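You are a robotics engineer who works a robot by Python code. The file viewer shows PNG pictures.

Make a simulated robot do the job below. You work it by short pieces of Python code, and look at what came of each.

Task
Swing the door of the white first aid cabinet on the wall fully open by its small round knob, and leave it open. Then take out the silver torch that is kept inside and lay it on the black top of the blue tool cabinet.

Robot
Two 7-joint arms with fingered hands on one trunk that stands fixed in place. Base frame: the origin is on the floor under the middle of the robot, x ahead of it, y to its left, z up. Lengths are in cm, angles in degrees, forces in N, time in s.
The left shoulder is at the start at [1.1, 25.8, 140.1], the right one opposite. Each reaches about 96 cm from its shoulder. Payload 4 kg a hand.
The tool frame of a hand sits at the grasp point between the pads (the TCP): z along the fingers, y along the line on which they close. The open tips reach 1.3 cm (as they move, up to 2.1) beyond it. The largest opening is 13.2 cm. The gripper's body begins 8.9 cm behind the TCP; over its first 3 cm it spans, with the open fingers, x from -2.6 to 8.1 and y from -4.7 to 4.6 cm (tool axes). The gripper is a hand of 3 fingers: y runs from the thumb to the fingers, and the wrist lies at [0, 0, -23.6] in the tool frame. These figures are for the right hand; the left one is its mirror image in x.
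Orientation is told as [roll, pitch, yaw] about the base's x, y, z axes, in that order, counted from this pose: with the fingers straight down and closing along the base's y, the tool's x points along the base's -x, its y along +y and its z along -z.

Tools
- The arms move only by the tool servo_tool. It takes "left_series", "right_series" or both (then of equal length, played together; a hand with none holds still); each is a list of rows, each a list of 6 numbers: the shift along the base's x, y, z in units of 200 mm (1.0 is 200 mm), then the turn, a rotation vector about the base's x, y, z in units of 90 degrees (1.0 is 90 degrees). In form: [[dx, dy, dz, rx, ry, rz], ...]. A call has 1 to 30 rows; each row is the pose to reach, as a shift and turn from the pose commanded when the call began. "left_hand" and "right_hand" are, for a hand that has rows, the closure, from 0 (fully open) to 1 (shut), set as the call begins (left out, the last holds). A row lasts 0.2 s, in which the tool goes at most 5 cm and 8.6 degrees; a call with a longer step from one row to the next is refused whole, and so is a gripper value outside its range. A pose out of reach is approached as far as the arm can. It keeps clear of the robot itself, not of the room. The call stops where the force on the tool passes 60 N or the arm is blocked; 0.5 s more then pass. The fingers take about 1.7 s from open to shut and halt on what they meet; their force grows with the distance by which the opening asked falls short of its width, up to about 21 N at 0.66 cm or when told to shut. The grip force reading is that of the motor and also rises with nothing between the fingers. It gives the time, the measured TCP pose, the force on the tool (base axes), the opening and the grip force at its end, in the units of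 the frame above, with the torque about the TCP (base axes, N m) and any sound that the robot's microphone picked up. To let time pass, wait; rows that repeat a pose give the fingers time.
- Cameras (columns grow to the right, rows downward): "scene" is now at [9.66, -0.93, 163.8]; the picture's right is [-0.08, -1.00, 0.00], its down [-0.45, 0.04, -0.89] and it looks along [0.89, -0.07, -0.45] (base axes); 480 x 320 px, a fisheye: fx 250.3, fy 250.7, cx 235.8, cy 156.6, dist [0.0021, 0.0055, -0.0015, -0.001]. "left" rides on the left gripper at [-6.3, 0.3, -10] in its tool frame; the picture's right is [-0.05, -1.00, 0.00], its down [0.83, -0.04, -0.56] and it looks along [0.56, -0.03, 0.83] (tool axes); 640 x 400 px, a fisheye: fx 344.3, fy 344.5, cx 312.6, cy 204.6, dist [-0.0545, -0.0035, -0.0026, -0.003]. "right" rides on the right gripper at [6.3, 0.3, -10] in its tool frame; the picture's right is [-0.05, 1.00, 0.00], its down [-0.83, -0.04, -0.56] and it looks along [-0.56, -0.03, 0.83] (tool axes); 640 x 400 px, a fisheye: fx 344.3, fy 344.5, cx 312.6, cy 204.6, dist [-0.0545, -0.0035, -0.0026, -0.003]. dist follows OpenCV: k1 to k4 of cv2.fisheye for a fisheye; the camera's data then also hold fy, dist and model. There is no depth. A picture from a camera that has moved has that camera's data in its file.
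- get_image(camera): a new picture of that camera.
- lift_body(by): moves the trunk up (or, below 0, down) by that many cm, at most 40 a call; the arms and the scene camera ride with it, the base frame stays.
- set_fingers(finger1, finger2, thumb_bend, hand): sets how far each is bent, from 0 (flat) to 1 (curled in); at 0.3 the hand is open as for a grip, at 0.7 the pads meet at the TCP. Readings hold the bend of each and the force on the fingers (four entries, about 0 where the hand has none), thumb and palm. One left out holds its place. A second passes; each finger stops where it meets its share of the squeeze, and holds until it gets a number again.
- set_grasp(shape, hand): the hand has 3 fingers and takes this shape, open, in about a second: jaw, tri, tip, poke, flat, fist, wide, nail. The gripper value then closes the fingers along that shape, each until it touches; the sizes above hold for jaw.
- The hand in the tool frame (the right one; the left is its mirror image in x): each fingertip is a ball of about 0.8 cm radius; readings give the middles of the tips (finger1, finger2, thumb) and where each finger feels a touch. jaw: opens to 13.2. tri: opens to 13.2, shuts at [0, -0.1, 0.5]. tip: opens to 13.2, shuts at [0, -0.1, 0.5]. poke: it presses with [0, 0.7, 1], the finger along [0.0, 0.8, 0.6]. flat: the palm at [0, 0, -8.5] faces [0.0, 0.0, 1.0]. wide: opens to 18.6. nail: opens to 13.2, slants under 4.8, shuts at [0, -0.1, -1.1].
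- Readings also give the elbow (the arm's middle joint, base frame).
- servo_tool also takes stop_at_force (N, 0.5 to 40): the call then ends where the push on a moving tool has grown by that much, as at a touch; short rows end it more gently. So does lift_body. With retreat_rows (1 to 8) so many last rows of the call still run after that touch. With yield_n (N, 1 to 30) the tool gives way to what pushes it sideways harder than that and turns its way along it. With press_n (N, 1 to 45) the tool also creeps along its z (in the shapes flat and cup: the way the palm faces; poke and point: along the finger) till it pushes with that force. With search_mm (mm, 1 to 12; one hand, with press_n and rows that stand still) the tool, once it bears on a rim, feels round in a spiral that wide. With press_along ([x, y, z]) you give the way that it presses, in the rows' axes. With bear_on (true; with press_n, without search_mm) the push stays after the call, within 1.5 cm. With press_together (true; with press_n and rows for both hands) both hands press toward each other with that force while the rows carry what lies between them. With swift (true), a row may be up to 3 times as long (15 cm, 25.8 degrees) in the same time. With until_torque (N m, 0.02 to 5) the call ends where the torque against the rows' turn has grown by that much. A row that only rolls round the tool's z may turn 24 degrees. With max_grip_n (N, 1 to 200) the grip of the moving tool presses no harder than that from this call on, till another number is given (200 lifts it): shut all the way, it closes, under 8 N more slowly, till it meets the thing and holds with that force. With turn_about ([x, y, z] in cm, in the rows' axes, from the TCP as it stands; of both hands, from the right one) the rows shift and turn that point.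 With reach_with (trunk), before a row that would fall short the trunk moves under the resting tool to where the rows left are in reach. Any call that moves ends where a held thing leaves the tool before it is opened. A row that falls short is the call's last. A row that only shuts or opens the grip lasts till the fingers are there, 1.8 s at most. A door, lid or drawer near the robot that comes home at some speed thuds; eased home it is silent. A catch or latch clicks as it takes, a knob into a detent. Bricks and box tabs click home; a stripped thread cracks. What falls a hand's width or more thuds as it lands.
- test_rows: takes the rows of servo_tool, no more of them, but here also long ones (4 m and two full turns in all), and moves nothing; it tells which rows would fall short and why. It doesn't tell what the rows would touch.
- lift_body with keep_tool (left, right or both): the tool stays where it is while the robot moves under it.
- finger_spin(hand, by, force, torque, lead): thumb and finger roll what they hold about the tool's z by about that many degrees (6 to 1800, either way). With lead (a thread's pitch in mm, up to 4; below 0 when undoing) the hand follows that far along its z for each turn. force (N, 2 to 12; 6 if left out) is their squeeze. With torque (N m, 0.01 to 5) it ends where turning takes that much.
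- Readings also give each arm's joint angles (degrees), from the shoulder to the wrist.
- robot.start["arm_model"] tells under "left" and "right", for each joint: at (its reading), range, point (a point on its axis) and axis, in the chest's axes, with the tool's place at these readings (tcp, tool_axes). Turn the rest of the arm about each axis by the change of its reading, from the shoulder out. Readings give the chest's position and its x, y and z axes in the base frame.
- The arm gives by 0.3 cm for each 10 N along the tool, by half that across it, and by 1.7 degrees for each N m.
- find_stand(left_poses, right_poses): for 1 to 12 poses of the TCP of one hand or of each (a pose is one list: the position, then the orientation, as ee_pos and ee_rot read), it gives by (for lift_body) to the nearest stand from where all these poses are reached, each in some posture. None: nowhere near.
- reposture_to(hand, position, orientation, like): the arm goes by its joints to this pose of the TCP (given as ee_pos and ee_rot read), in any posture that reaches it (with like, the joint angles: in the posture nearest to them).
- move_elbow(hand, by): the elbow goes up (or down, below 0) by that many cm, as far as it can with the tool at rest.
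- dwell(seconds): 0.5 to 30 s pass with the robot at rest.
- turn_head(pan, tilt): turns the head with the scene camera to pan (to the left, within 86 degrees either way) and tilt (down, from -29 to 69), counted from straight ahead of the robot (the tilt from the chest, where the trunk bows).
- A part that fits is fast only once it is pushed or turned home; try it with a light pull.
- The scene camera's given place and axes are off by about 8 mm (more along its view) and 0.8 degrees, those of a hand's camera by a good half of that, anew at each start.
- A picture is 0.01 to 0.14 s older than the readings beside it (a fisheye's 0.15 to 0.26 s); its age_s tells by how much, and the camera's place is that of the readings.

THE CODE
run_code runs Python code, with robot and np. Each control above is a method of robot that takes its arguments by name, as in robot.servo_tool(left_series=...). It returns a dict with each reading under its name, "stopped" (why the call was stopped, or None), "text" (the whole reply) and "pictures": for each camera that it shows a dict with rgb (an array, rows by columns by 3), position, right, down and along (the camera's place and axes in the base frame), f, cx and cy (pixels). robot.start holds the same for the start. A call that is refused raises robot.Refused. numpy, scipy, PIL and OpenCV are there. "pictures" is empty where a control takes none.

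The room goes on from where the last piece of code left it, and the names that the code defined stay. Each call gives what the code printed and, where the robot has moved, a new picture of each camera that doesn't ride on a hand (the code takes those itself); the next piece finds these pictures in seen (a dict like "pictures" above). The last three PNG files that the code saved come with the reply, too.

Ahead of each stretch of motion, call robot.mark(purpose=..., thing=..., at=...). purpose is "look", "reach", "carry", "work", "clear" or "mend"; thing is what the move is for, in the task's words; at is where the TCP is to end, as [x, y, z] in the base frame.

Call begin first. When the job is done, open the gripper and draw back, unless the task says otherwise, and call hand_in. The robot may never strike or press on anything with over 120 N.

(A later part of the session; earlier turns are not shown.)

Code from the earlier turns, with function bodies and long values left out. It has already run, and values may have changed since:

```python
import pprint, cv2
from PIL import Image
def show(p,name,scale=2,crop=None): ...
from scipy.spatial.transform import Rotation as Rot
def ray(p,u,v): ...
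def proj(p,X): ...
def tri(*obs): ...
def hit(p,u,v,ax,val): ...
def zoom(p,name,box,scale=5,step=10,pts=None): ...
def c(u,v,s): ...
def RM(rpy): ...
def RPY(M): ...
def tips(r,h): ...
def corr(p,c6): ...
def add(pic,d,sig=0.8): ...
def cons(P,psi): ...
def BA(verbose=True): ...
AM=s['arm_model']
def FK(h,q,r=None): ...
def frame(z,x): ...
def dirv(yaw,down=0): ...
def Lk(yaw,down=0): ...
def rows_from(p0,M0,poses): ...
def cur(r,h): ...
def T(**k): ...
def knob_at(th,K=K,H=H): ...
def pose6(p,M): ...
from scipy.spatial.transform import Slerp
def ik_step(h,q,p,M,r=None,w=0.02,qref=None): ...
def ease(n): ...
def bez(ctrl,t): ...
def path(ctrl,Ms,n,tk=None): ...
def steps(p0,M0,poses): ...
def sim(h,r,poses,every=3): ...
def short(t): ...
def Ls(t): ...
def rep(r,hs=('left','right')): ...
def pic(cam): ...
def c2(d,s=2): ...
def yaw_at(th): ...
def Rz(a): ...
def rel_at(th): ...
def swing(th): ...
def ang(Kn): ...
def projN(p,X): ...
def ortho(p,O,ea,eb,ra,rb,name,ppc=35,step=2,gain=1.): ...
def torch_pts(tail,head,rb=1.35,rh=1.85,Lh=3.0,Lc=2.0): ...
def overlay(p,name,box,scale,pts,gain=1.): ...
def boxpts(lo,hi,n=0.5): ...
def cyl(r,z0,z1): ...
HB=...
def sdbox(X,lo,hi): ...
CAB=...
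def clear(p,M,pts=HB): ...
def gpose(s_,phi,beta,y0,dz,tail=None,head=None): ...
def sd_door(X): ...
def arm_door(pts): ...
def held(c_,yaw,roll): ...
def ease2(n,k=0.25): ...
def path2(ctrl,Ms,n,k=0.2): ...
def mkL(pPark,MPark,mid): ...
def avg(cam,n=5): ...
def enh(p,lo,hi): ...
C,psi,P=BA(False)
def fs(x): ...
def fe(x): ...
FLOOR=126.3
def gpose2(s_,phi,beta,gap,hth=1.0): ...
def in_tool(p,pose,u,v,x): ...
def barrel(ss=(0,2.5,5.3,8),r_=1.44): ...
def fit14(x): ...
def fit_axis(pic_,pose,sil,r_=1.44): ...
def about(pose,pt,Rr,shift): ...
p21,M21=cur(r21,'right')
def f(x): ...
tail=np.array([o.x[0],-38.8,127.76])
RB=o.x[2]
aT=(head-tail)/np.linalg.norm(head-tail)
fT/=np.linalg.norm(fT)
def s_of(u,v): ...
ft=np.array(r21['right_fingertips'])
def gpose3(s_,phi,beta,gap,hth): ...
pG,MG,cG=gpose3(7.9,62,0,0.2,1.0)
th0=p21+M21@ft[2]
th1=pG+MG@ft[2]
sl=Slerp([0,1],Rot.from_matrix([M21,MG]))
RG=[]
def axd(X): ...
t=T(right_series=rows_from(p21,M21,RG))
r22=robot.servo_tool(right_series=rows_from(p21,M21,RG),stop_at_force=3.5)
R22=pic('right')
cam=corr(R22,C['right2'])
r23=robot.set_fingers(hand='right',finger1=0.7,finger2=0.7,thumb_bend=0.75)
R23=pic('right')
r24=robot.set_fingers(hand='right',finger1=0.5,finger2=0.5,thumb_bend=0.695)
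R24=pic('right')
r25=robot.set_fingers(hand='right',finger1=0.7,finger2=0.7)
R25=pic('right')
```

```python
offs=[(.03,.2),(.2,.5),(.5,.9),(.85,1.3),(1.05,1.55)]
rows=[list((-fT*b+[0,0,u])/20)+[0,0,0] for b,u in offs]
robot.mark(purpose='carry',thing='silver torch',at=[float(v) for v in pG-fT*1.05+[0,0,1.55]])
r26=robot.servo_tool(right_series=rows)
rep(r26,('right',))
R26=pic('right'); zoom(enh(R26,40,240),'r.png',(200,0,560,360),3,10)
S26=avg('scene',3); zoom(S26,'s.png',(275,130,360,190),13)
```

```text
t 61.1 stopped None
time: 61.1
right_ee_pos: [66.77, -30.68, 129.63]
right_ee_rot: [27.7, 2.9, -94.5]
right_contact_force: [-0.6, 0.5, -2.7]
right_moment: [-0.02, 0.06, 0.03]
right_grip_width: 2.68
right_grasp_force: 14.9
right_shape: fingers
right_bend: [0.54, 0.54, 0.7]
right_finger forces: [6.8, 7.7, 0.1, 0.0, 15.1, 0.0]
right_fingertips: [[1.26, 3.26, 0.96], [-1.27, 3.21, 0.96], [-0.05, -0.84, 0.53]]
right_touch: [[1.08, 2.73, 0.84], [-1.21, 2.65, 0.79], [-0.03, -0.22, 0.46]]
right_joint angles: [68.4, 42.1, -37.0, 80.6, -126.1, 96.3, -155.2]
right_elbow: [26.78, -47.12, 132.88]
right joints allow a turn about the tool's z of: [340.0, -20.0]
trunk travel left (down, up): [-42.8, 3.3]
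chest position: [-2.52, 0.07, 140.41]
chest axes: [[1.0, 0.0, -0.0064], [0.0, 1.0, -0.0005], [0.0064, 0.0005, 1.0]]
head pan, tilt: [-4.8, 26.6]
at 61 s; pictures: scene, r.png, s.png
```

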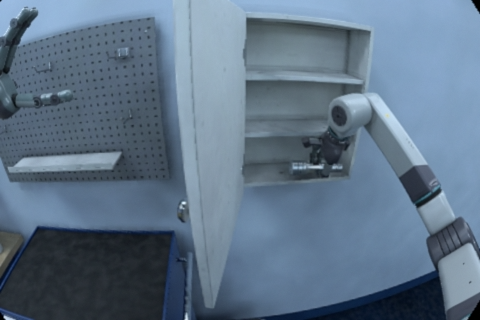

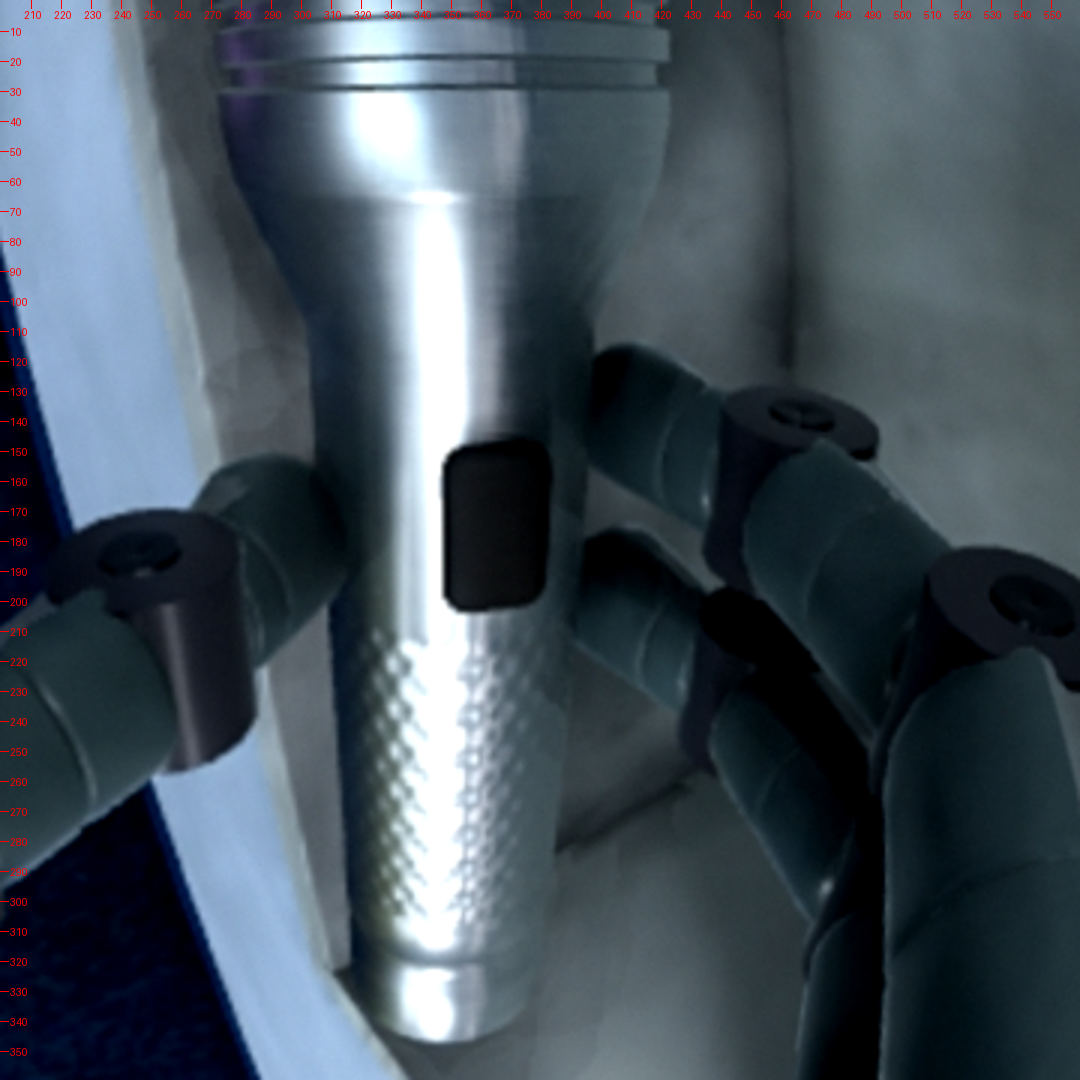

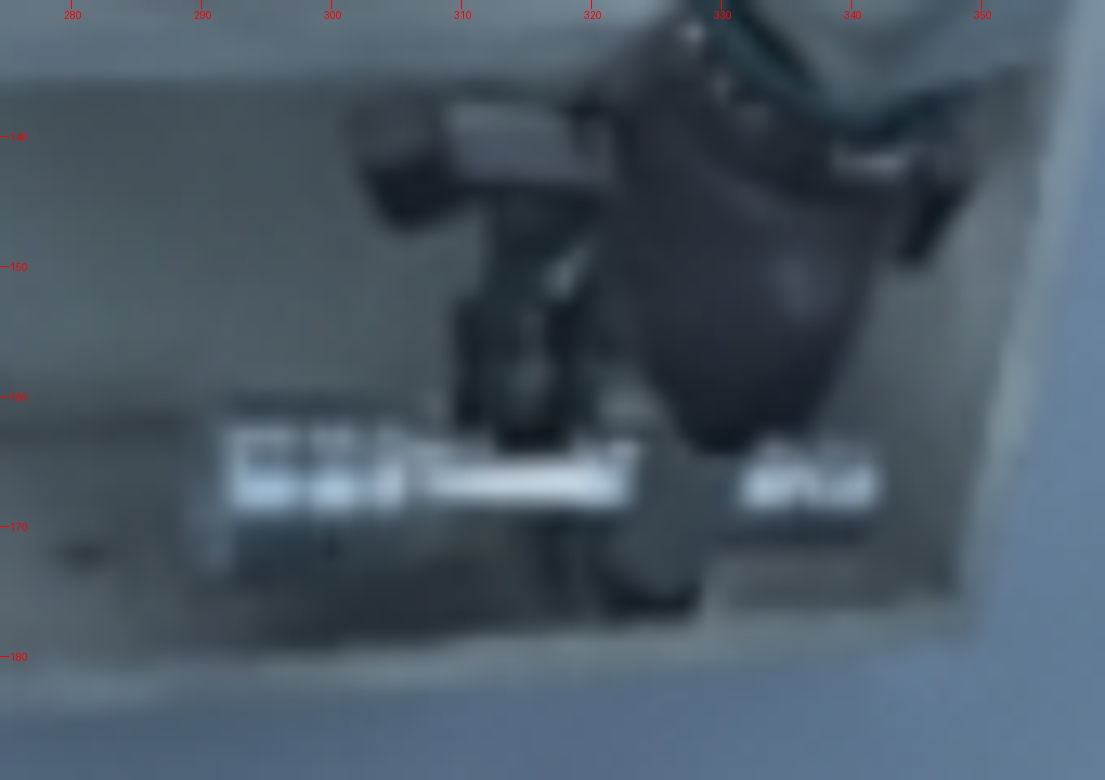

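```python
r27=robot.dwell(seconds=1.5); print(r27['right_mean force'],r27['right_moment'],r27['right_finger forces'],r27['right_fingertips'])
R27=pic('right')
im=np.hstack([enh(R26,40,240)['rgb'][0:360,260:450],enh(R27,40,240)['rgb'][0:360,260:450]]); Image.fromarray(im).resize((1140,1080),Image.BICUBIC).save('a.png')
def edges(p,v,lo,hi):
    g=cv2.GaussianBlur(p['rgb'].astype('f4').mean(2),(0,0),1.2)[v-3:v+4].mean(0); d=np.abs(np.gradient(g))[lo:hi]; i=np.argmax(d); w=d[max(0,i-2):i+3]; return round(float(lo+(w*np.arange(max(0,i-2),max(0,i-2)+len(w))).sum()/w.sum()),1)
def vedge(p,u,lo,hi):
    g=cv2.GaussianBlur(p['rgb'].astype('f4').mean(2),(0,0),1.0)[:,u-4:u+5].mean(1); d=np.abs(np.gradient(g))[lo:hi]; i=np.argmax(d); w=d[max(0,i-2):i+3]; return round(float(lo+(w*np.arange(max(0,i-2),max(0,i-2)+len(w))).sum()/w.sum()),1)
def gripcheck(p): return edges(p,40,262,282),edges(p,40,412,432),vedge(p,345,335,360),vedge(p,365,192,212)
for p in(R25,R26,R27): print(gripcheck(p))
```

```text
[-0.22, 0.21, -1.99] [0.0, 0.0, 0.02] [6.9, 7.7, 0.1, 0.0, 15.3, 0.1] [[1.26, 3.26, 0.96], [-1.27, 3.21, 0.96], [-0.05, -0.84, 0.53]]
(269.3, 422.2, 342.8, 204.9)
(272.7, 422.7, 346.7, 203.0)
(272.6, 422.7, 346.7, 203.0)
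at 63 s; pictures: scene, a.png
```

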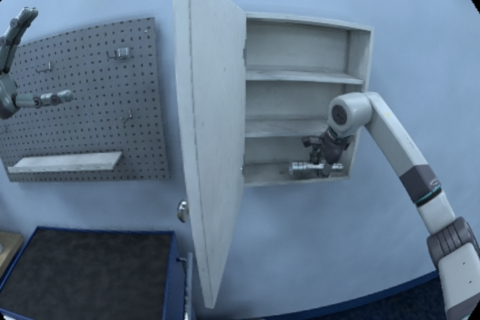

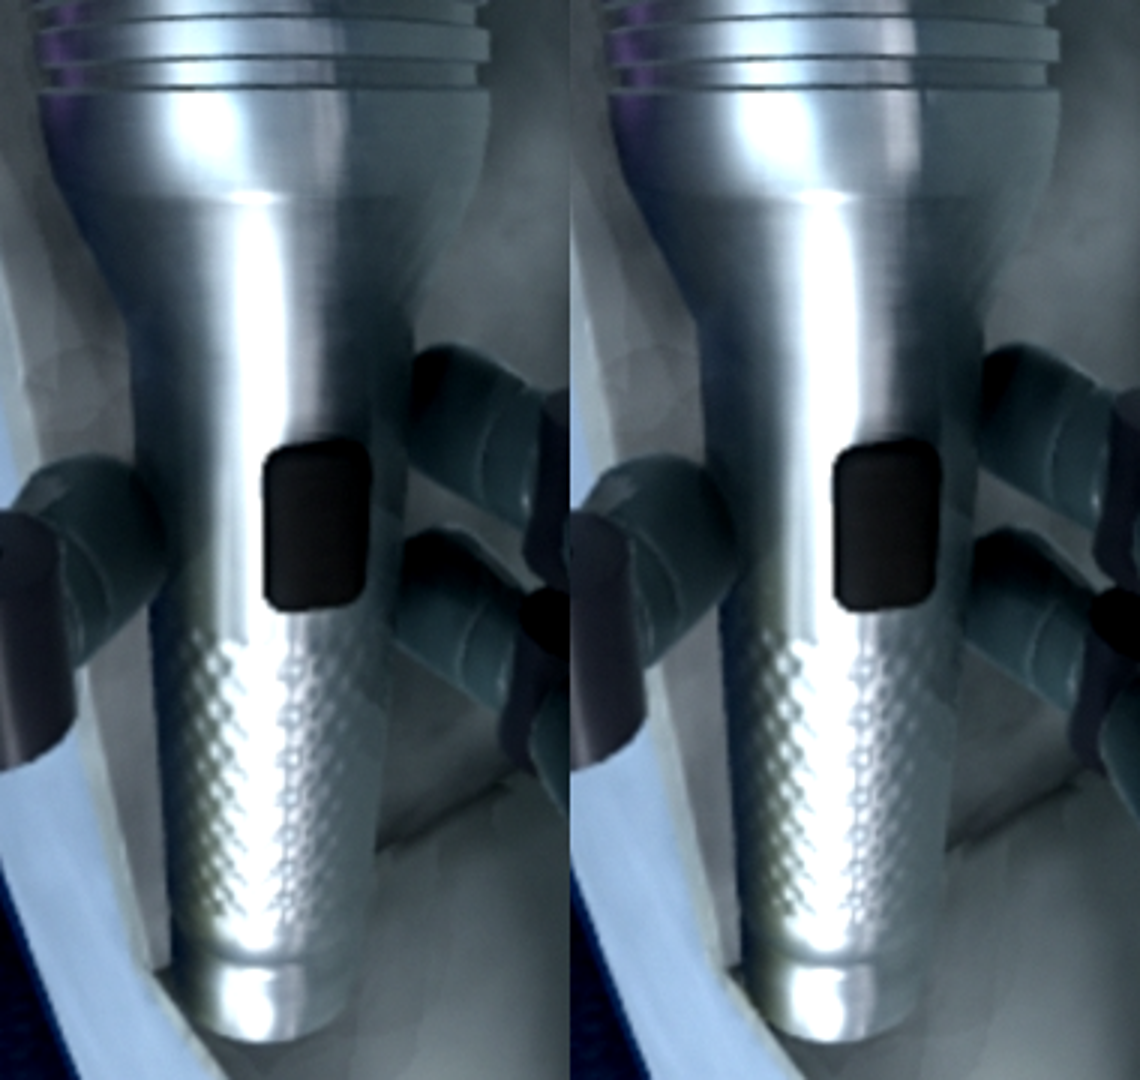

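```python
p27,M27=cur(r27,'right'); q27=np.array(r27['right_joint angles'])
Ct=np.array([0.0,1.25,0.85])  # torch centre in tool
def FKa(h,q,r):
    m=AM[h]; Rm=np.eye(3); t=np.zeros(3); pts=[];axs=[]
    for i in range(7):
        a=np.array(m['axis'][i]);a=a/np.linalg.norm(a);p=np.array(m['point'][i])
        pts.append(Rm@p+t); axs.append(Rm@a)
        Ri=Rot.from_rotvec(a*np.radians(q[i]-m['at'][i])).as_matrix()
        t=t+Rm@(p-Ri@p); Rm=Rm@Ri
    A=np.array(r['chest axes']).T; c0=np.array(r['chest position'])
    return c0+A@(Rm@m['tcp']+t), A@Rm@np.array(m['tool_axes']).T, np.array([c0+A@p for p in pts]),np.array([A@a for a in axs])
_,_,pts,axs=FKa('right',q27,r27); print('j6 axis',axs[5].round(2),'wrist',pts[5].round(1)); SG=-np.sign(axs[5][1])
def spheres(q,r):
    p,M,pts,axs=FKa('right',q,r); S=[]
    for t in np.linspace(0,1,8): S.append((pts[1]*(1-t)+pts[3]*t,6))
    S.append((pts[3],7))
    for t in np.linspace(0,1,16):
        X=pts[4]*(1-t)+pts[5]*t; S.append((X+SG*axs[5]*6.5*min(1,max(0,(t-.1)/.3)),4.3))
    S.append(((pts[3]+pts[4])/2,5.5))
    for d in(-1,2): S.append((pts[5]+SG*axs[5]*d,5.6))
    for z in(-18,-14,-11): S.append((p+M[:,2]*z,5.2))
    S.append((p+M@[6.5,0,-11],3))
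    return S
def door_clear(q,r): return round(float(min(sd_door(X)[0]-rad for X,rad in spheres(q,r))),1)
a27=M27[:,0]
def held(c_,head_,phi):
    M=Rz(head_+4.5)@Rot.from_rotvec(np.array([0.08,0.997,0])*np.radians(phi-62.3)).as_matrix()@M27
    return np.array(c_,float)-M@Ct,M
print(M27[:,2],held([0,0,0],-4.5,62.3)[1][:,2],held([0,0,0],45,30)[1][:,2])
def trunk(r,dz,q=None):
    rr=dict(r); rr['chest position']=list(np.array(r['chest position'])+[0,0,dz])
    if q is not None: rr['right_joint angles']=list(q)
    return rr
for dz in(-26,-32,-38):
  for c_,hd in(([48,27,99],50),([54,27,99],45),([54,27,99],55),([58,27,99],40)):
    pl=held(c_,hd,60); rr=trunk(r27,dz)
    q,ep,er=ik_step('right',[85,-8,-75,75,-105,80,-160],*pl,rr,w=0.03)
    t=T(right_series=rows_from(p27,M27,[(p+[0,0,-dz],M) for p,M in[held([58,-28,104],0,55),held([56,-10,105],20,35),held([54,12,105],38,35),held([c_[0],c_[1]-2,103],hd,55),pl]]))
    print(dz,c_,hd,q.round(0),'elb',FK('right',q,rr)[2][3].round(0),'door',door_clear(q,rr),round(ep,1),short(t)[:150])
```

```text
j6 axis [-0.3   0.94 -0.15] wrist [ 55.4 -30.9 150.9]
[ 0.46538561  0.00834764 -0.88506867] [ 0.46538561  0.00834764 -0.88506867] [ 0.58010405  0.64264324 -0.50048872]
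-26 [48, 27, 99] 50 [  86.   -4.  -75.   74. -109.   75. -153.] elb [ 35. -20. 113.] door 3.0 0.0 every row is in reach
-26 [54, 27, 99] 45 [  87.   -7.  -75.   62. -110.   73. -156.] elb [ 34. -18. 113.] door 3.2 0.0 every row is in reach
-26 [54, 27, 99] 55 [  85.   -6.  -73.   60. -105.   73. -170.] elb [ 35. -19. 112.] door 4.3 0.0 every row is in reach
-26 [58, 27, 99] 40 [  88.  -11.  -75.   53. -110.   72. -157.] elb [ 34. -16. 114.] door 3.2 0.0 every row is in reach
-32 [48, 27, 99] 50 [  91.   -5.  -71.   71. -106.   79. -154.] elb [ 35. -20. 110.] door 4.3 0.0 every row is in reach
-32 [54, 27, 99] 45 [  92.   -8.  -72.   59. -107.   78. -158.] elb [ 34. -18. 110.] door 4.4 0.0 every row is in reach
-32 [54, 27, 99] 55 [  90.   -8.  -70.   58. -103.   77. -171.] elb [ 34. -18. 110.] door 5.3 0.0 every row is in reach
-32 [58, 27, 99] 40 [  93.  -12.  -72.   50. -107.   76. -159.] elb [ 34. -16. 111.] door 4.4 0.0 every row is in reach
-38 [48, 27, 99] 50 [  96.   -7.  -68.   67. -103.   83. -156.] elb [ 34. -19. 107.] door 5.3 0.0 every row is in reach
-38 [54, 27, 99] 45 [  97.  -10.  -68.   55. -104.   81. -160.] elb [ 34. -17. 108.] door 5.5 0.0 right hand would fall short: row 5 (row 5: the arm would meet the other arm; short by 1.0 cm and 1.0 degrees; the last pose is in reach with the trunk
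-38 [54, 27, 99] 55 [  97.   -9.  -68.   53.  -99.   80. -172.] elb [ 34. -17. 107.] door 6.2 0.0 every row is in reach
-38 [58, 27, 99] 40 [  99.  -14.  -69.   44. -105.   80. -161.] elb [ 33. -15. 108.] door 5.6 0.0 every row is in reach
at 63 s; pictures: scene
```

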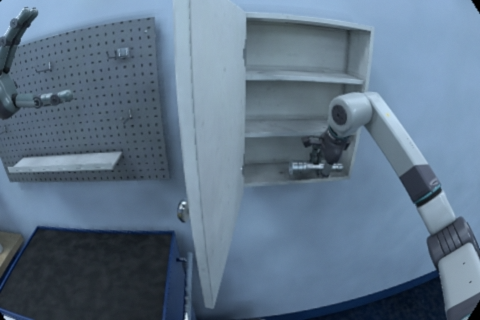

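```python
from scipy.interpolate import PchipInterpolator
def spline(keys,n,k=0.25,wts=None):
    Kk=np.array([list(c_)+[h,p] for c_,h,p in keys],float)
    d=np.diff(Kk,axis=0); s_=np.r_[0,np.cumsum(np.sqrt((d[:,:3]**2).sum(1)+(0.35*d[:,3:]**2).sum(1)*0.35))]
    f=PchipInterpolator(s_/s_[-1],Kk); return [held(v[:3],v[3],v[4]) for v in f(np.clip(ease2(n,k),0,1))]
c27=p27+M27@Ct; print(c27)
OUT=spline([(c27,-4.5,62.3),(c27+[-3,0.2,0.9],-4.5,60),([61,-29.5,134],-3,52),([58,-28,139],0,42)],10,0.35)
HF2=np.vstack([HB,boxpts([-2.3,-5.3,-9],[2.3,7,-3],0.7),boxpts([-2.3,-2,-3],[2.3,5.5,1.7],0.7)])
print([min(clear(*x,HF2)[k] for k in('shelf','shelf2','side')) for x in OUT],steps(p27,M27,OUT))
pl,Ml=cur(r27,'left'); pPark2=np.array([41,31,179.]); MPark2=Lk(-82,-28)
PL=path2([pl,pPark2],[Ml,MPark2],10,0.35)
print(short(T(right_series=rows_from(p27,M27,OUT),left_series=rows_from(pl,Ml,PL))))
o=sim('right',r27,OUT,9); a=sim('left',r27,PL,9)
DZ=-35
keys=[([58,-28,139+DZ],0,42),([57,-14,104],14,28),([56,2,104],28,24),([55,16,103.8],40,31),([53.5,24,102.3],47,46),([53,27,100.6],49,55)]
CA=spline(keys,22); rr=trunk(r27,DZ,o[-1][0]); pl_=held([53,27.3,98.9],49,60)
o2=sim('right',rr,CA+[pl_],2); print([door_clear(x[0],rr) for x in o2],steps(OUT[-1][0]+[0,0,DZ],OUT[-1][1],CA))
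print(short(T(right_series=rows_from(p27,M27,OUT[2::3]+OUT[-1:]+[(p+[0,0,-DZ],M) for p,M in CA+[pl_]]),left_series=rows_from(pl,Ml,PL[2::3]+PL[-1:]*24))))
```

```text
[ 68.2676186  -30.80902698 129.41607003]
[-0.51, -0.05, 1.15, 2.18, 3.22, 4.38, 4.46, 5.13, 5.65, 5.88] (np.float64(2.0), np.float64(3.2))
every row is in reach
0 [ 66. -31. 130.] q [  69.   44.  -39.   82. -124.   95. -154.] elb [ 26. -48. 133.] wr [ 55. -31. 151.] 0.0 0.0
9 [ 57. -28. 139.] q [  73.   64.  -43.  113. -116.   84. -140.] elb [ 18. -55. 138.] wr [ 39. -29. 154.] 0.0 0.0
0 [ 42.  25. 166.] q [ 146.   82. -115.  104. -157.  -55.  -71.] elb [  7.  59. 146.] wr [ 40.  47. 158.] 0.0 0.0
9 [ 41.  31. 179.] q [ 128.   80.  -82.   93. -164.  -53.  -54.] elb [  8.  59. 146.] wr [ 38.  52. 168.] 0.0 0.0
0 [ 56. -27. 104.] q [  73.   64.  -44.  113. -116.   83. -140.] elb [ 18. -55. 103.] wr [ 39. -29. 119.] 0.0 0.0
2 [ 56. -24. 104.] q [  73.   63.  -46.  117. -119.   78. -138.] elb [ 18. -55. 103.] wr [ 38. -27. 118.] 0.0 0.0
4 [ 56. -19. 103.] q [  73.   61.  -48.  121. -124.   73. -135.] elb [ 20. -54. 102.] wr [ 36. -23. 116.] 0.0 0.0
6 [ 56. -13. 103.] q [  74.   55.  -51.  122. -128.   70. -133.] elb [ 22. -52. 101.] wr [ 36. -19. 114.] 0.0 0.0
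8 [ 55.  -6. 103.] q [  76.   48.  -55.  121. -131.   68. -132.] elb [ 26. -49. 101.] wr [ 36. -15. 113.] 0.0 0.0
10 [ 55.   0. 103.] q [  79.   40.  -59.  118. -133.   66. -132.] elb [ 29. -46. 102.] wr [ 36. -11. 113.] 0.0 0.0
12 [ 55.   7. 103.] q [  82.   32.  -64.  111. -132.   64. -133.] elb [ 31. -41. 103.] wr [ 37.  -6. 113.] 0.0 0.0
14 [ 54.  13. 103.] q [  87.   23.  -67.  102. -126.   62. -137.] elb [ 34. -36. 105.] wr [ 39.  -1. 115.] 0.0 0.0
16 [ 53.  19. 103.] q [  91.   14.  -70.   91. -116.   63. -144.] elb [ 35. -31. 107.] wr [ 40.   5. 117.] 0.0 0.0
18 [ 52.  23. 102.] q [  95.    4.  -72.   76. -106.   68. -153.] elb [ 35. -25. 109.] wr [ 42.  11. 119.] 0.0 0.0
20 [ 52.  25. 101.] q [  97.   -3.  -75.   67. -100.   71. -158.] elb [ 35. -21. 110.] wr [ 44.  14. 120.] 0.0 0.0
22 [52. 26. 99.] q [  98.   -8.  -77.   58.  -96.   75. -161.] elb [ 34. -18. 111.] wr [ 45.  17. 119.] 0.0 0.0
[18.4, 18.0, 17.4, 16.7, 15.9, 15.2, 14.6, 13.5, 12.0, 10.4, 8.9, 7.2, 5.2, 3.5, 2.5, 2.1, 2.1, 2.2, 2.5, 2.8, 3.2, 3.3, 4.2] (np.float64(3.28), np.float64(6.08))
every row is in reach
at 63 s; pictures: scene
```

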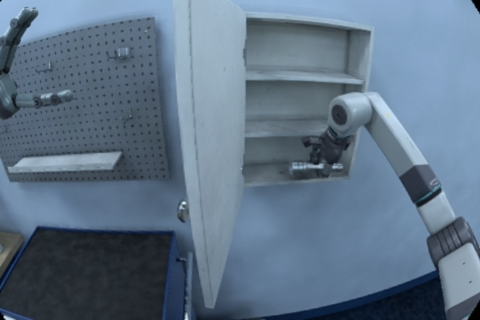

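```python
def caps(a,b,r_,x):
    return [([x,*(np.array(a)*(1-t)+np.array(b)*t)],r_) for t in np.linspace(0,1,8)]
FS=[]
for x in(-1.4,1.4): FS+=caps((3,-9.3),(5.7,-4.6),1.0,x)+caps((5.7,-4.6),(4.9,-1.0),1.0,x)+caps((4.9,-1.0),(3.25,0.95),.9,x)
FS+=caps((-3,-9),(-4.2,-4.3),1.15,0)+caps((-4.2,-4.3),(-2.25,-1.6),1.1,0)+caps((-2.25,-1.6),(-.85,.5),.9,0)
for s_ in np.linspace(-6.5,6.5,9): FS.append(([s_,1.25,0.85+0.06*s_],2.2 if s_>2 else 1.5))
FSp=np.array([f[0] for f in FS]);FSr=np.array([f[1] for f in FS])
def fclear(p,M,boxes): 
    X=p+FSp@M.T; return round(float(min((sdbox(X,*b)-FSr).min() for b in boxes)),1)
OUT=spline([(c27,-4.5,62.3),(c27+[-3,0.2,0.6],-4.5,60),([61.5,-29.5,133],-3,52),([58,-28,140],2,42)],11,0.35)
print([min(clear(*x).values()) for x in OUT]); print([fclear(*x,CAB.values()) for x in OUT])
TC=[([34,16.2,0],[80,84,97.2]),([36,9,84],[76,16.2,91])]
o=sim('right',r27,OUT,20)
for DZ,keys in((-37,[([57,-14,103],22,30),([56,2,103],42,25),([55,16,103],52,25),([54,25,102.3],54,33),([53.5,27,100.8],52,48)]),
            (-37,[([58,-14,102.5],22,32),([58,2,102.5],40,28),([57,16,102.7],50,26),([55,25,102.3],52,32),([54,27.5,100.8],50,46)]),
            (-37,[([56,-14,102.5],25,32),([54,2,102.5],48,28),([52,16,102.7],60,26),([50,26,102.3],62,32),([49,28.5,100.8],58,46)])):
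    keys=[([58,-28,140+DZ],2,42)]+keys
    CA=spline(keys,22); rr=trunk(r27,DZ,o[-1][0]); pl_=held([keys[-1][0][0],keys[-1][0][1]+.3,98.9],keys[-1][1],59)
    o2=sim('right',rr,CA+[pl_],7); print([door_clear(x[0],rr) for x in o2]); print([fclear(*x,TC) for x in CA+[pl_]],steps(OUT[-1][0]+[0,0,DZ],OUT[-1][1],CA))
```

```text
[1.21, 2.48, 4.22, 6.33, 8.35, 10.15, 11.92, 13.55, 14.81, 15.32, 15.3]
[1.0, 1.2, 1.7, 2.7, 3.8, 4.4, 5.0, 6.0, 6.5, 6.9, 7.0]
0 [ 66. -31. 130.] q [  69.   44.  -39.   82. -124.   95. -154.] elb [ 26. -48. 133.] wr [ 55. -31. 150.] 0.0 0.0
10 [ 57. -28. 140.] q [  74.   64.  -43.  111. -114.   83. -143.] elb [ 18. -55. 138.] wr [ 39. -30. 155.] 0.0 0.0
0 [ 56. -27. 103.] q [  74.   64.  -44.  112. -114.   82. -143.] elb [ 18. -55. 101.] wr [ 39. -29. 118.] 0.0 0.0
7 [ 56. -10. 102.] q [  73.   55.  -50.  117. -116.   62. -148.] elb [ 22. -52.  99.] wr [ 38. -21. 113.] 0.0 0.0
14 [ 54.  13. 102.] q [  81.   27.  -64.  100. -113.   50. -158.] elb [ 33. -39. 100.] wr [ 42.  -5. 112.] 0.0 0.0
21 [ 53.  26. 101.] q [  98.   -1.  -75.   69.  -99.   66. -160.] elb [ 35. -22. 109.] wr [ 44.  13. 118.] 0.0 0.0
22 [53. 26. 99.] q [ 100.   -7.  -76.   56.  -93.   75. -166.] elb [ 34. -18. 110.] wr [ 46.  16. 119.] 0.0 0.0
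[19.4, 19.0, 18.5, 17.9, 17.2, 16.5, 15.9, 15.2, 14.2, 13.3, 12.2, 10.6, 9.0, 7.7, 6.9, 6.6, 6.2, 6.2, 5.8, 5.2, 4.7, 4.5, 5.0]
[29.9, 28.8, 27.1, 25.0, 22.5, 20.0, 17.6, 15.3, 13.3, 11.7, 10.3, 7.6, 5.3, 3.9, 3.7, 3.0, 2.1, 2.1, 2.3, 2.1, 1.7, 1.4, -0.5] (np.float64(3.81), np.float64(5.41))
0 [ 57. -27. 103.] q [  74.   64.  -44.  112. -114.   82. -143.] elb [ 18. -55. 101.] wr [ 39. -29. 118.] 0.0 0.0
7 [ 57. -10. 102.] q [  74.   52.  -51.  114. -115.   64. -150.] elb [ 24. -51.  99.] wr [ 39. -20. 114.] 0.0 0.0
14 [ 56.  13. 102.] q [  82.   26.  -65.   96. -114.   51. -158.] elb [ 33. -38. 100.] wr [ 43.  -4. 112.] 0.0 0.0
21 [ 53.  26. 101.] q [  98.   -1.  -76.   69. -101.   64. -157.] elb [ 35. -22. 109.] wr [ 43.  13. 118.] 0.0 0.0
22 [53. 27. 99.] q [ 100.   -9.  -76.   54.  -94.   75. -165.] elb [ 34. -17. 110.] wr [ 46.  17. 119.] 0.0 0.0
[19.4, 19.0, 18.5, 17.9, 17.2, 16.4, 15.8, 14.7, 13.4, 12.2, 10.8, 9.3, 8.0, 7.1, 6.7, 6.5, 6.4, 6.3, 5.9, 5.3, 4.9, 4.6, 5.0]
[29.9, 28.7, 27.1, 24.9, 22.3, 19.7, 17.2, 14.9, 12.8, 11.1, 9.7, 7.1, 4.8, 3.4, 3.3, 2.8, 1.9, 2.0, 2.1, 2.1, 1.7, 1.4, -0.5] (np.float64(3.75), np.float64(5.07))
0 [ 56. -27. 103.] q [  74.   64.  -44.  112. -114.   82. -143.] elb [ 18. -55. 101.] wr [ 39. -29. 118.] 0.0 0.0
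7 [ 54. -10. 102.] q [  72.   56.  -49.  117. -110.   62. -154.] elb [ 22. -52.  99.] wr [ 38. -22. 114.] 0.0 0.0
14 [ 52.  13. 102.] q [  79.   28.  -62.  101. -104.   50. -170.] elb [ 32. -39.  99.] wr [ 42.  -6. 112.] 0.0 0.0
21 [ 48.  27. 101.] q [  97.    1.  -75.   75.  -98.   63. -161.] elb [ 35. -23. 108.] wr [ 40.  13. 118.] 0.0 0.0
22 [48. 28. 99.] q [ 100.   -7.  -76.   62.  -91.   74. -167.] elb [ 34. -18. 110.] wr [ 43.  17. 119.] 0.0 0.0
[19.5, 19.1, 18.7, 18.2, 17.6, 16.9, 16.3, 15.5, 14.4, 13.3, 12.1, 10.9, 9.6, 8.3, 7.4, 6.9, 6.6, 6.9, 6.8, 6.0, 5.3, 5.0, 5.1]
[29.9, 28.7, 27.0, 24.9, 22.3, 19.7, 17.3, 15.0, 13.0, 11.3, 10.1, 7.6, 5.2, 3.6, 3.3, 2.8, 1.9, 2.0, 2.1, 2.1, 1.7, 1.4, -0.5] (np.float64(3.97), np.float64(5.3))
at 63 s; pictures: none, as the robot has not moved
```

```python
PL=path2([pl,pPark2],[Ml,MPark2],11,0.35)
t=T(right_series=rows_from(p27,M27,OUT),left_series=rows_from(pl,Ml,PL)); print(t); assert 'every row' in t
robot.mark(purpose='carry',thing='silver torch',at=[float(v) for v in OUT[-1][0]])
r28=robot.servo_tool(right_series=rows_from(p27,M27,OUT),left_series=rows_from(pl,Ml,PL))
rep(r28,('right',)); R28=pic('right'); print(gripcheck(R28))
assert r28['stopped'] is None and r28['right_grasp_force']>10
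robot.mark(purpose='carry',thing='silver torch',at=[float(v) for v in OUT[-1][0]+[0,0,-12]])
r29=robot.lift_body(by=-12)
rep(r29); R29=pic('right'); print(gripcheck(R29)); show(R29,'r.png',1.5)
```

```text
every row is in reach
t 65.8 stopped None
time: 65.8
right_ee_pos: [56.44, -28.15, 139.84]
right_ee_rot: [48.3, 3.0, -86.9]
right_contact_force: [0.6, 0.0, -2.0]
right_moment: [-0.01, 0.01, 0.01]
right_grip_width: 2.67
right_grasp_force: 14.9
right_shape: fingers
right_bend: [0.54, 0.54, 0.7]
right_finger forces: [6.5, 7.6, 0.0, 0.1, 15.4, 0.0]
right_fingertips: [[1.26, 3.26, 0.96], [-1.27, 3.21, 0.96], [-0.05, -0.84, 0.53]]
right_touch: [[1.13, 2.64, 0.88], [-1.22, 2.72, 0.72], [-0.03, -0.19, 0.45]]
right_joint angles: [61.1, 56.6, -25.8, 112.5, -120.3, 91.1, -146.9]
right_elbow: [19.98, -53.35, 133.35]
right joints allow a turn about the tool's z of: [340.0, -30.0]
trunk travel left (down, up): [-42.8, 3.3]
chest position: [-2.52, 0.06, 140.44]
chest axes: [[1.0, 0.0, -0.0056], [0.0, 1.0, -0.0005], [0.0056, 0.0005, 1.0]]
head pan, tilt: [-4.8, 26.6]
(272.8, 422.2, 343.7, 203.0)
t 67.8 stopped None
time: 67.8
left_ee_pos: [40.79, 30.8, 167.3]
left_ee_rot: [117.8, -0.1, -172.1]
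left_contact_force: [0.7, 0.3, 0.5]
left_moment: [-0.03, 0.0, 0.02]
left_grip_width: 13.13
left_grasp_force: 0.1
left_shape: jaw
left_bend: [0.3, 0.3, 0.27]
left_finger forces: [0.1, 0.0, 0.0, 0.0, 0.1, 0.0]
left_fingertips: [[-1.14, 7.47, 0.55], [1.19, 7.44, 0.5], [-0.03, -7.48, 0.52]]
left_joint angles: [135.1, 82.5, -83.6, 96.5, -164.4, -51.2, -51.3]
left_elbow: [8.36, 59.13, 133.57]
right_ee_pos: [56.47, -28.14, 127.97]
right_ee_rot: [48.1, 2.9, -87.0]
right_contact_force: [-0.4, -1.0, -2.2]
right_moment: [-0.05, 0.04, 0.0]
right_grip_width: 2.67
right_grasp_force: 14.3
right_shape: fingers
right_bend: [0.54, 0.54, 0.7]
right_finger forces: [6.5, 7.4, 0.1, 0.1, 15.2, 0.1]
right_fingertips: [[1.26, 3.26, 0.96], [-1.27, 3.21, 0.96], [-0.05, -0.84, 0.53]]
right_touch: [[1.06, 2.75, 0.83], [-1.26, 2.76, 0.74], [0.0, -0.25, 0.5]]
right_joint angles: [72.6, 64.3, -35.9, 115.1, -113.7, 86.7, -142.2]
right_elbow: [19.29, -55.91, 124.46]
trunk travel left (down, up): [-30.8, 15.3]
chest position: [-0.62, 0.05, 128.4]
chest axes: [[0.998, -0.0001, -0.0638], [0.0, 1.0, -0.0003], [0.0638, 0.0003, 0.998]]
head pan, tilt: [-4.8, 26.6]
(272.9, 412.8, 343.0, 202.9)
at 68 s; pictures: scene, r.png
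```

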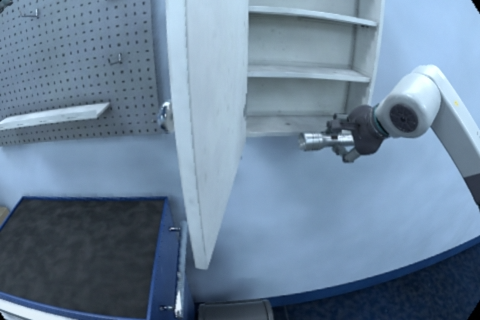

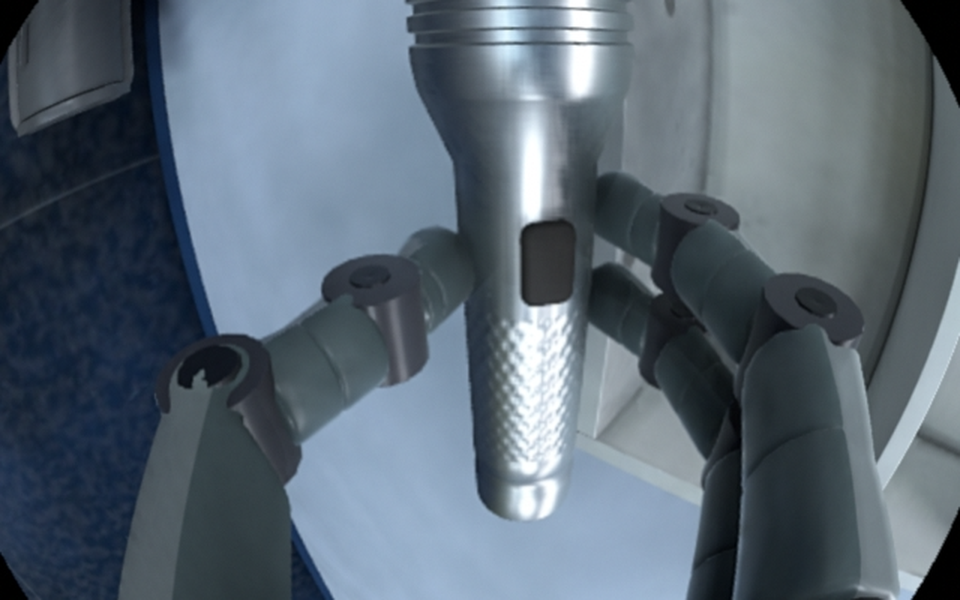

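```python
def tilt(r): return round(float(np.degrees(np.arcsin(r['chest axes'][2][0]))),1)
print(pic('scene')['position'])
robot.mark(purpose='carry',thing='silver torch',at=[56.5,-28.1,121.0])
r30=robot.lift_body(by=-7)
print(r30['stopped'],r30['chest position'],tilt(r30),pic('scene')['position'],r30['right_ee_pos'],r30['right_joint angles'],r30['right_elbow'],r30['left_ee_pos'],r30['right_grasp_force'])
```

```text
[ 12.97  -0.8  151.31]
None [1.47, 0.05, 121.36] 7.3 [ 16.52  -0.8  143.44] [56.42, -28.14, 120.95] [76.1, 67.1, -35.1, 118.5, -111.5, 86.9, -140.5] [20.04, -56.38, 117.96] [40.44, 30.67, 160.17] 15.0
at 69 s; pictures: scene
```

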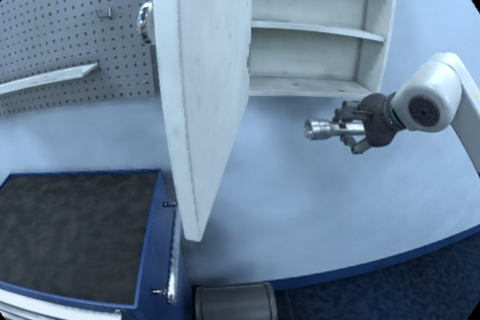

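```python
def trunk2(dz,q=None):
    rr=dict(r30); a=np.radians(7.3-0.515*dz)
    rr['chest position']=[1.47-0.297*dz,0.05,121.36+dz]; rr['chest axes']=[[np.cos(a),0,-np.sin(a)],[0,1,0],[np.sin(a),0,np.cos(a)]]
    if q is not None: rr['right_joint angles']=list(q)
    return rr
p30,M30=cur(r30,'right'); c30=p30+M30@Ct; print(c30)
for dz in(0,-4,-8):
  rr=trunk2(dz)
  for c_,hd in(([52,26,98.9],50),([46,26,98.9],58),([58,26,98.9],45)):
    pl_=held(c_,hd,57); out=[]
    for seed in([60,-5,-45,70,-125,90,-165],[75,-5,-60,70,-115,80,-160],[90,-5,-75,70,-105,70,-155],[105,-5,-90,70,-95,60,-155]):
        q,ep,er=ik_step('right',seed,*pl_,rr,w=0.05); out.append((int(FK('right',q,rr)[2][3][2]),int(q[1]),int(q[6]),door_clear(q,rr)))
    print(dz,c_,hd,'(elbow z,j2,j7,door)',out)
for c_,hd in(([52,26,98.9],50),([46,26,98.9],58),([58,26,98.9],45)):
    keys=[(c30,2,42),([57,-18,107],18,32),([56,0,103],40,25),([c_[0]+2,15,103],50,25),([c_[0]+1,24,102.3],hd+2,32),([c_[0],26,100.8],hd,46)]
    CA=spline(keys,22); pl_=held(c_,hd,57)
    print(short(T(right_series=rows_from(p30,M30,CA+[pl_]))))
    o2=sim('right',r30,CA+[pl_],7); print([door_clear(x[0],r30) for x in o2])
```

```text
[ 57.88699521 -28.08073641 121.30974002]
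0 [52, 26, 98.9] 50 (elbow z,j2,j7,door) [(104, -6, -162, 6.8), (109, -2, -155, 4.7), (116, 0, -149, 1.6), (122, 0, -146, -1.5)]
0 [46, 26, 98.9] 58 (elbow z,j2,j7,door) [(103, -4, -165, 6.8), (108, 0, -157, 4.9), (115, 2, -151, 1.9), (123, 2, -147, -1.6)]
0 [58, 26, 98.9] 45 (elbow z,j2,j7,door) [(106, -9, -164, 6.7), (111, -5, -157, 4.6), (116, -2, -152, 1.8), (122, -2, -150, -1.0)]
-4 [52, 26, 98.9] 50 (elbow z,j2,j7,door) [(102, -7, -161, 7.5), (107, -2, -154, 5.5), (113, 0, -148, 2.5), (120, 0, -145, -0.7)]
-4 [46, 26, 98.9] 58 (elbow z,j2,j7,door) [(100, -6, -163, 7.4), (106, -1, -155, 5.6), (113, 1, -150, 2.8), (120, 2, -146, -0.7)]
-4 [58, 26, 98.9] 45 (elbow z,j2,j7,door) [(104, -9, -162, 7.6), (108, -5, -156, 5.5), (114, -2, -151, 2.7), (120, -2, -148, -0.1)]
-8 [52, 26, 98.9] 50 (elbow z,j2,j7,door) [(99, -9, -159, 8.2), (105, -4, -152, 6.3), (111, 0, -147, 3.4), (118, 0, -144, 0.2)]
-8 [46, 26, 98.9] 58 (elbow z,j2,j7,door) [(98, -8, -161, 8.0), (103, -2, -154, 6.4), (110, 0, -149, 3.6), (118, 2, -146, 0.2)]
-8 [58, 26, 98.9] 45 (elbow z,j2,j7,door) [(101, -11, -161, 8.3), (106, -6, -155, 6.3), (111, -2, -150, 3.6), (117, -1, -148, 0.8)]
every row is in reach
0 [ 56. -28. 120.] q [  75.   68.  -36.  119. -112.   84. -140.] elb [ 20. -56. 118.] wr [ 39. -30. 136.] 0.0 0.0
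7 [ 56. -15. 105.] q [  57.   67.  -48.  130. -132.   51. -138.] elb [ 18. -56. 113.] wr [ 37. -24. 117.] 0.0 0.0
14 [ 54.  10. 102.] q [  66.   35.  -66.  114. -138.   44. -149.] elb [ 31. -43. 107.] wr [ 40.  -7. 112.] 0.0 0.0
21 [ 51.  25. 101.] q [  85.    5.  -79.   89. -124.   61. -145.] elb [ 39. -26. 114.] wr [ 41.  12. 118.] 0.0 0.0
22 [51. 25. 99.] q [  87.    0.  -79.   79. -115.   68. -150.] elb [ 39. -23. 116.] wr [ 44.  14. 119.] 0.0 0.0
[14.0, 13.7, 13.2, 13.1, 13.4, 13.9, 14.1, 14.2, 14.4, 14.2, 13.5, 12.4, 10.4, 8.7, 7.1, 5.9, 5.3, 5.0, 4.3, 3.4, 2.6, 2.0, 2.0]
every row is in reach
0 [ 56. -28. 120.] q [  75.   68.  -36.  119. -112.   84. -140.] elb [ 20. -56. 118.] wr [ 39. -30. 136.] 0.0 0.0
7 [ 56. -14. 105.] q [  57.   67.  -48.  130. -133.   51. -139.] elb [ 18. -56. 113.] wr [ 37. -24. 116.] 0.0 0.0
14 [ 49.  10. 102.] q [  63.   35.  -65.  124. -146.   51. -141.] elb [ 30. -43. 106.] wr [ 35.  -6. 112.] 0.0 0.0
21 [ 45.  25. 101.] q [  85.    7.  -80.   97. -122.   60. -147.] elb [ 39. -27. 114.] wr [ 37.  10. 118.] 0.0 0.0
22 [45. 25. 99.] q [  87.    2.  -81.   88. -113.   67. -152.] elb [ 39. -24. 116.] wr [ 39.  13. 119.] 0.0 0.0
[14.0, 13.7, 13.2, 13.1, 13.4, 13.9, 14.1, 14.2, 14.4, 14.0, 13.2, 11.8, 10.0, 8.4, 6.7, 5.5, 5.1, 5.0, 4.6, 3.6, 2.7, 2.1, 2.0]
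every row is in reach
0 [ 56. -28. 120.] q [  75.   68.  -36.  119. -112.   84. -140.] elb [ 20. -56. 118.] wr [ 39. -30. 136.] 0.0 0.0
7 [ 55. -15. 105.] q [  57.   67.  -48.  130. -132.   51. -138.] elb [ 18. -56. 113.] wr [ 37. -24. 117.] 0.0 0.0
14 [ 58.  10. 102.] q [  69.   33.  -67.  105. -130.   39. -157.] elb [ 32. -42. 108.] wr [ 45.  -7. 112.] 0.0 0.0
21 [ 57.  25. 101.] q [  86.    2.  -78.   78. -123.   59. -147.] elb [ 39. -24. 115.] wr [ 46.  13. 118.] 0.0 0.0
22 [57. 25. 99.] q [  88.   -3.  -79.   68. -115.   66. -153.] elb [ 39. -21. 116.] wr [ 49.  15. 119.] 0.0 0.0
[14.0, 13.7, 13.2, 13.1, 13.4, 13.9, 14.1, 14.2, 14.4, 14.2, 13.5, 12.3, 10.3, 8.5, 7.2, 6.6, 6.0, 5.2, 4.3, 3.3, 2.5, 1.9, 2.1]
at 69 s; pictures: scene
```

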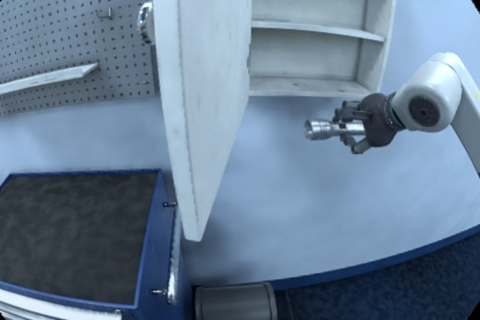

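```python
keys=[(c30,2,42),([57.3,-22,110],14,34),([56.7,-12,104.5],27,28),([56,0,103.3],40,25)]
CA1=spline(keys,13,0.3); print(steps(p30,M30,CA1))
t=T(right_series=rows_from(p30,M30,CA1)); print(t); assert 'every row' in t
robot.mark(purpose='carry',thing='silver torch',at=[float(v) for v in CA1[-1][0]])
r31=robot.servo_tool(right_series=rows_from(p30,M30,CA1))
rep(r31,('right',)); R31=pic('right'); print(gripcheck(R31)); show(R31,'r.png',1.5)
print('door',door_clear(r31['right_joint angles'],r31))
S31=avg('scene',3); show(S31,'s.png',3)
```

```text
(np.float64(3.66), np.float64(4.55))
every row is in reach
t 72.1 stopped None
time: 72.1
right_ee_pos: [55.13, -0.76, 102.33]
right_ee_rot: [65.4, 2.3, -48.2]
right_contact_force: [0.5, 0.6, -2.3]
right_moment: [-0.05, 0.01, 0.04]
right_grip_width: 2.67
right_grasp_force: 14.4
right_shape: fingers
right_bend: [0.54, 0.54, 0.7]
right_finger forces: [6.3, 7.3, 0.0, 0.0, 15.3, 0.0]
right_fingertips: [[1.26, 3.26, 0.96], [-1.27, 3.21, 0.96], [0.03, -0.8, 0.33]]
right_touch: [[1.06, 2.73, 0.82], [-1.18, 2.79, 0.81], [0.03, -0.16, 0.54]]
right_joint angles: [55.2, 48.4, -53.4, 122.8, -137.2, 44.7, -150.2]
right_elbow: [24.6, -49.75, 105.94]
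right joints allow a turn about the tool's z of: [220.0, -100.0]
trunk travel left (down, up): [-23.8, 22.3]
chest position: [1.64, 0.13, 121.27]
chest axes: [[0.9917, -0.0002, -0.1285], [0.0, 1.0, -0.0012], [0.1285, 0.0012, 0.9917]]
head pan, tilt: [-4.8, 26.6]
(280.1, 421.8, 347.3, 202.8)
door 12.1
at 72 s; pictures: scene, r.png, s.png
```

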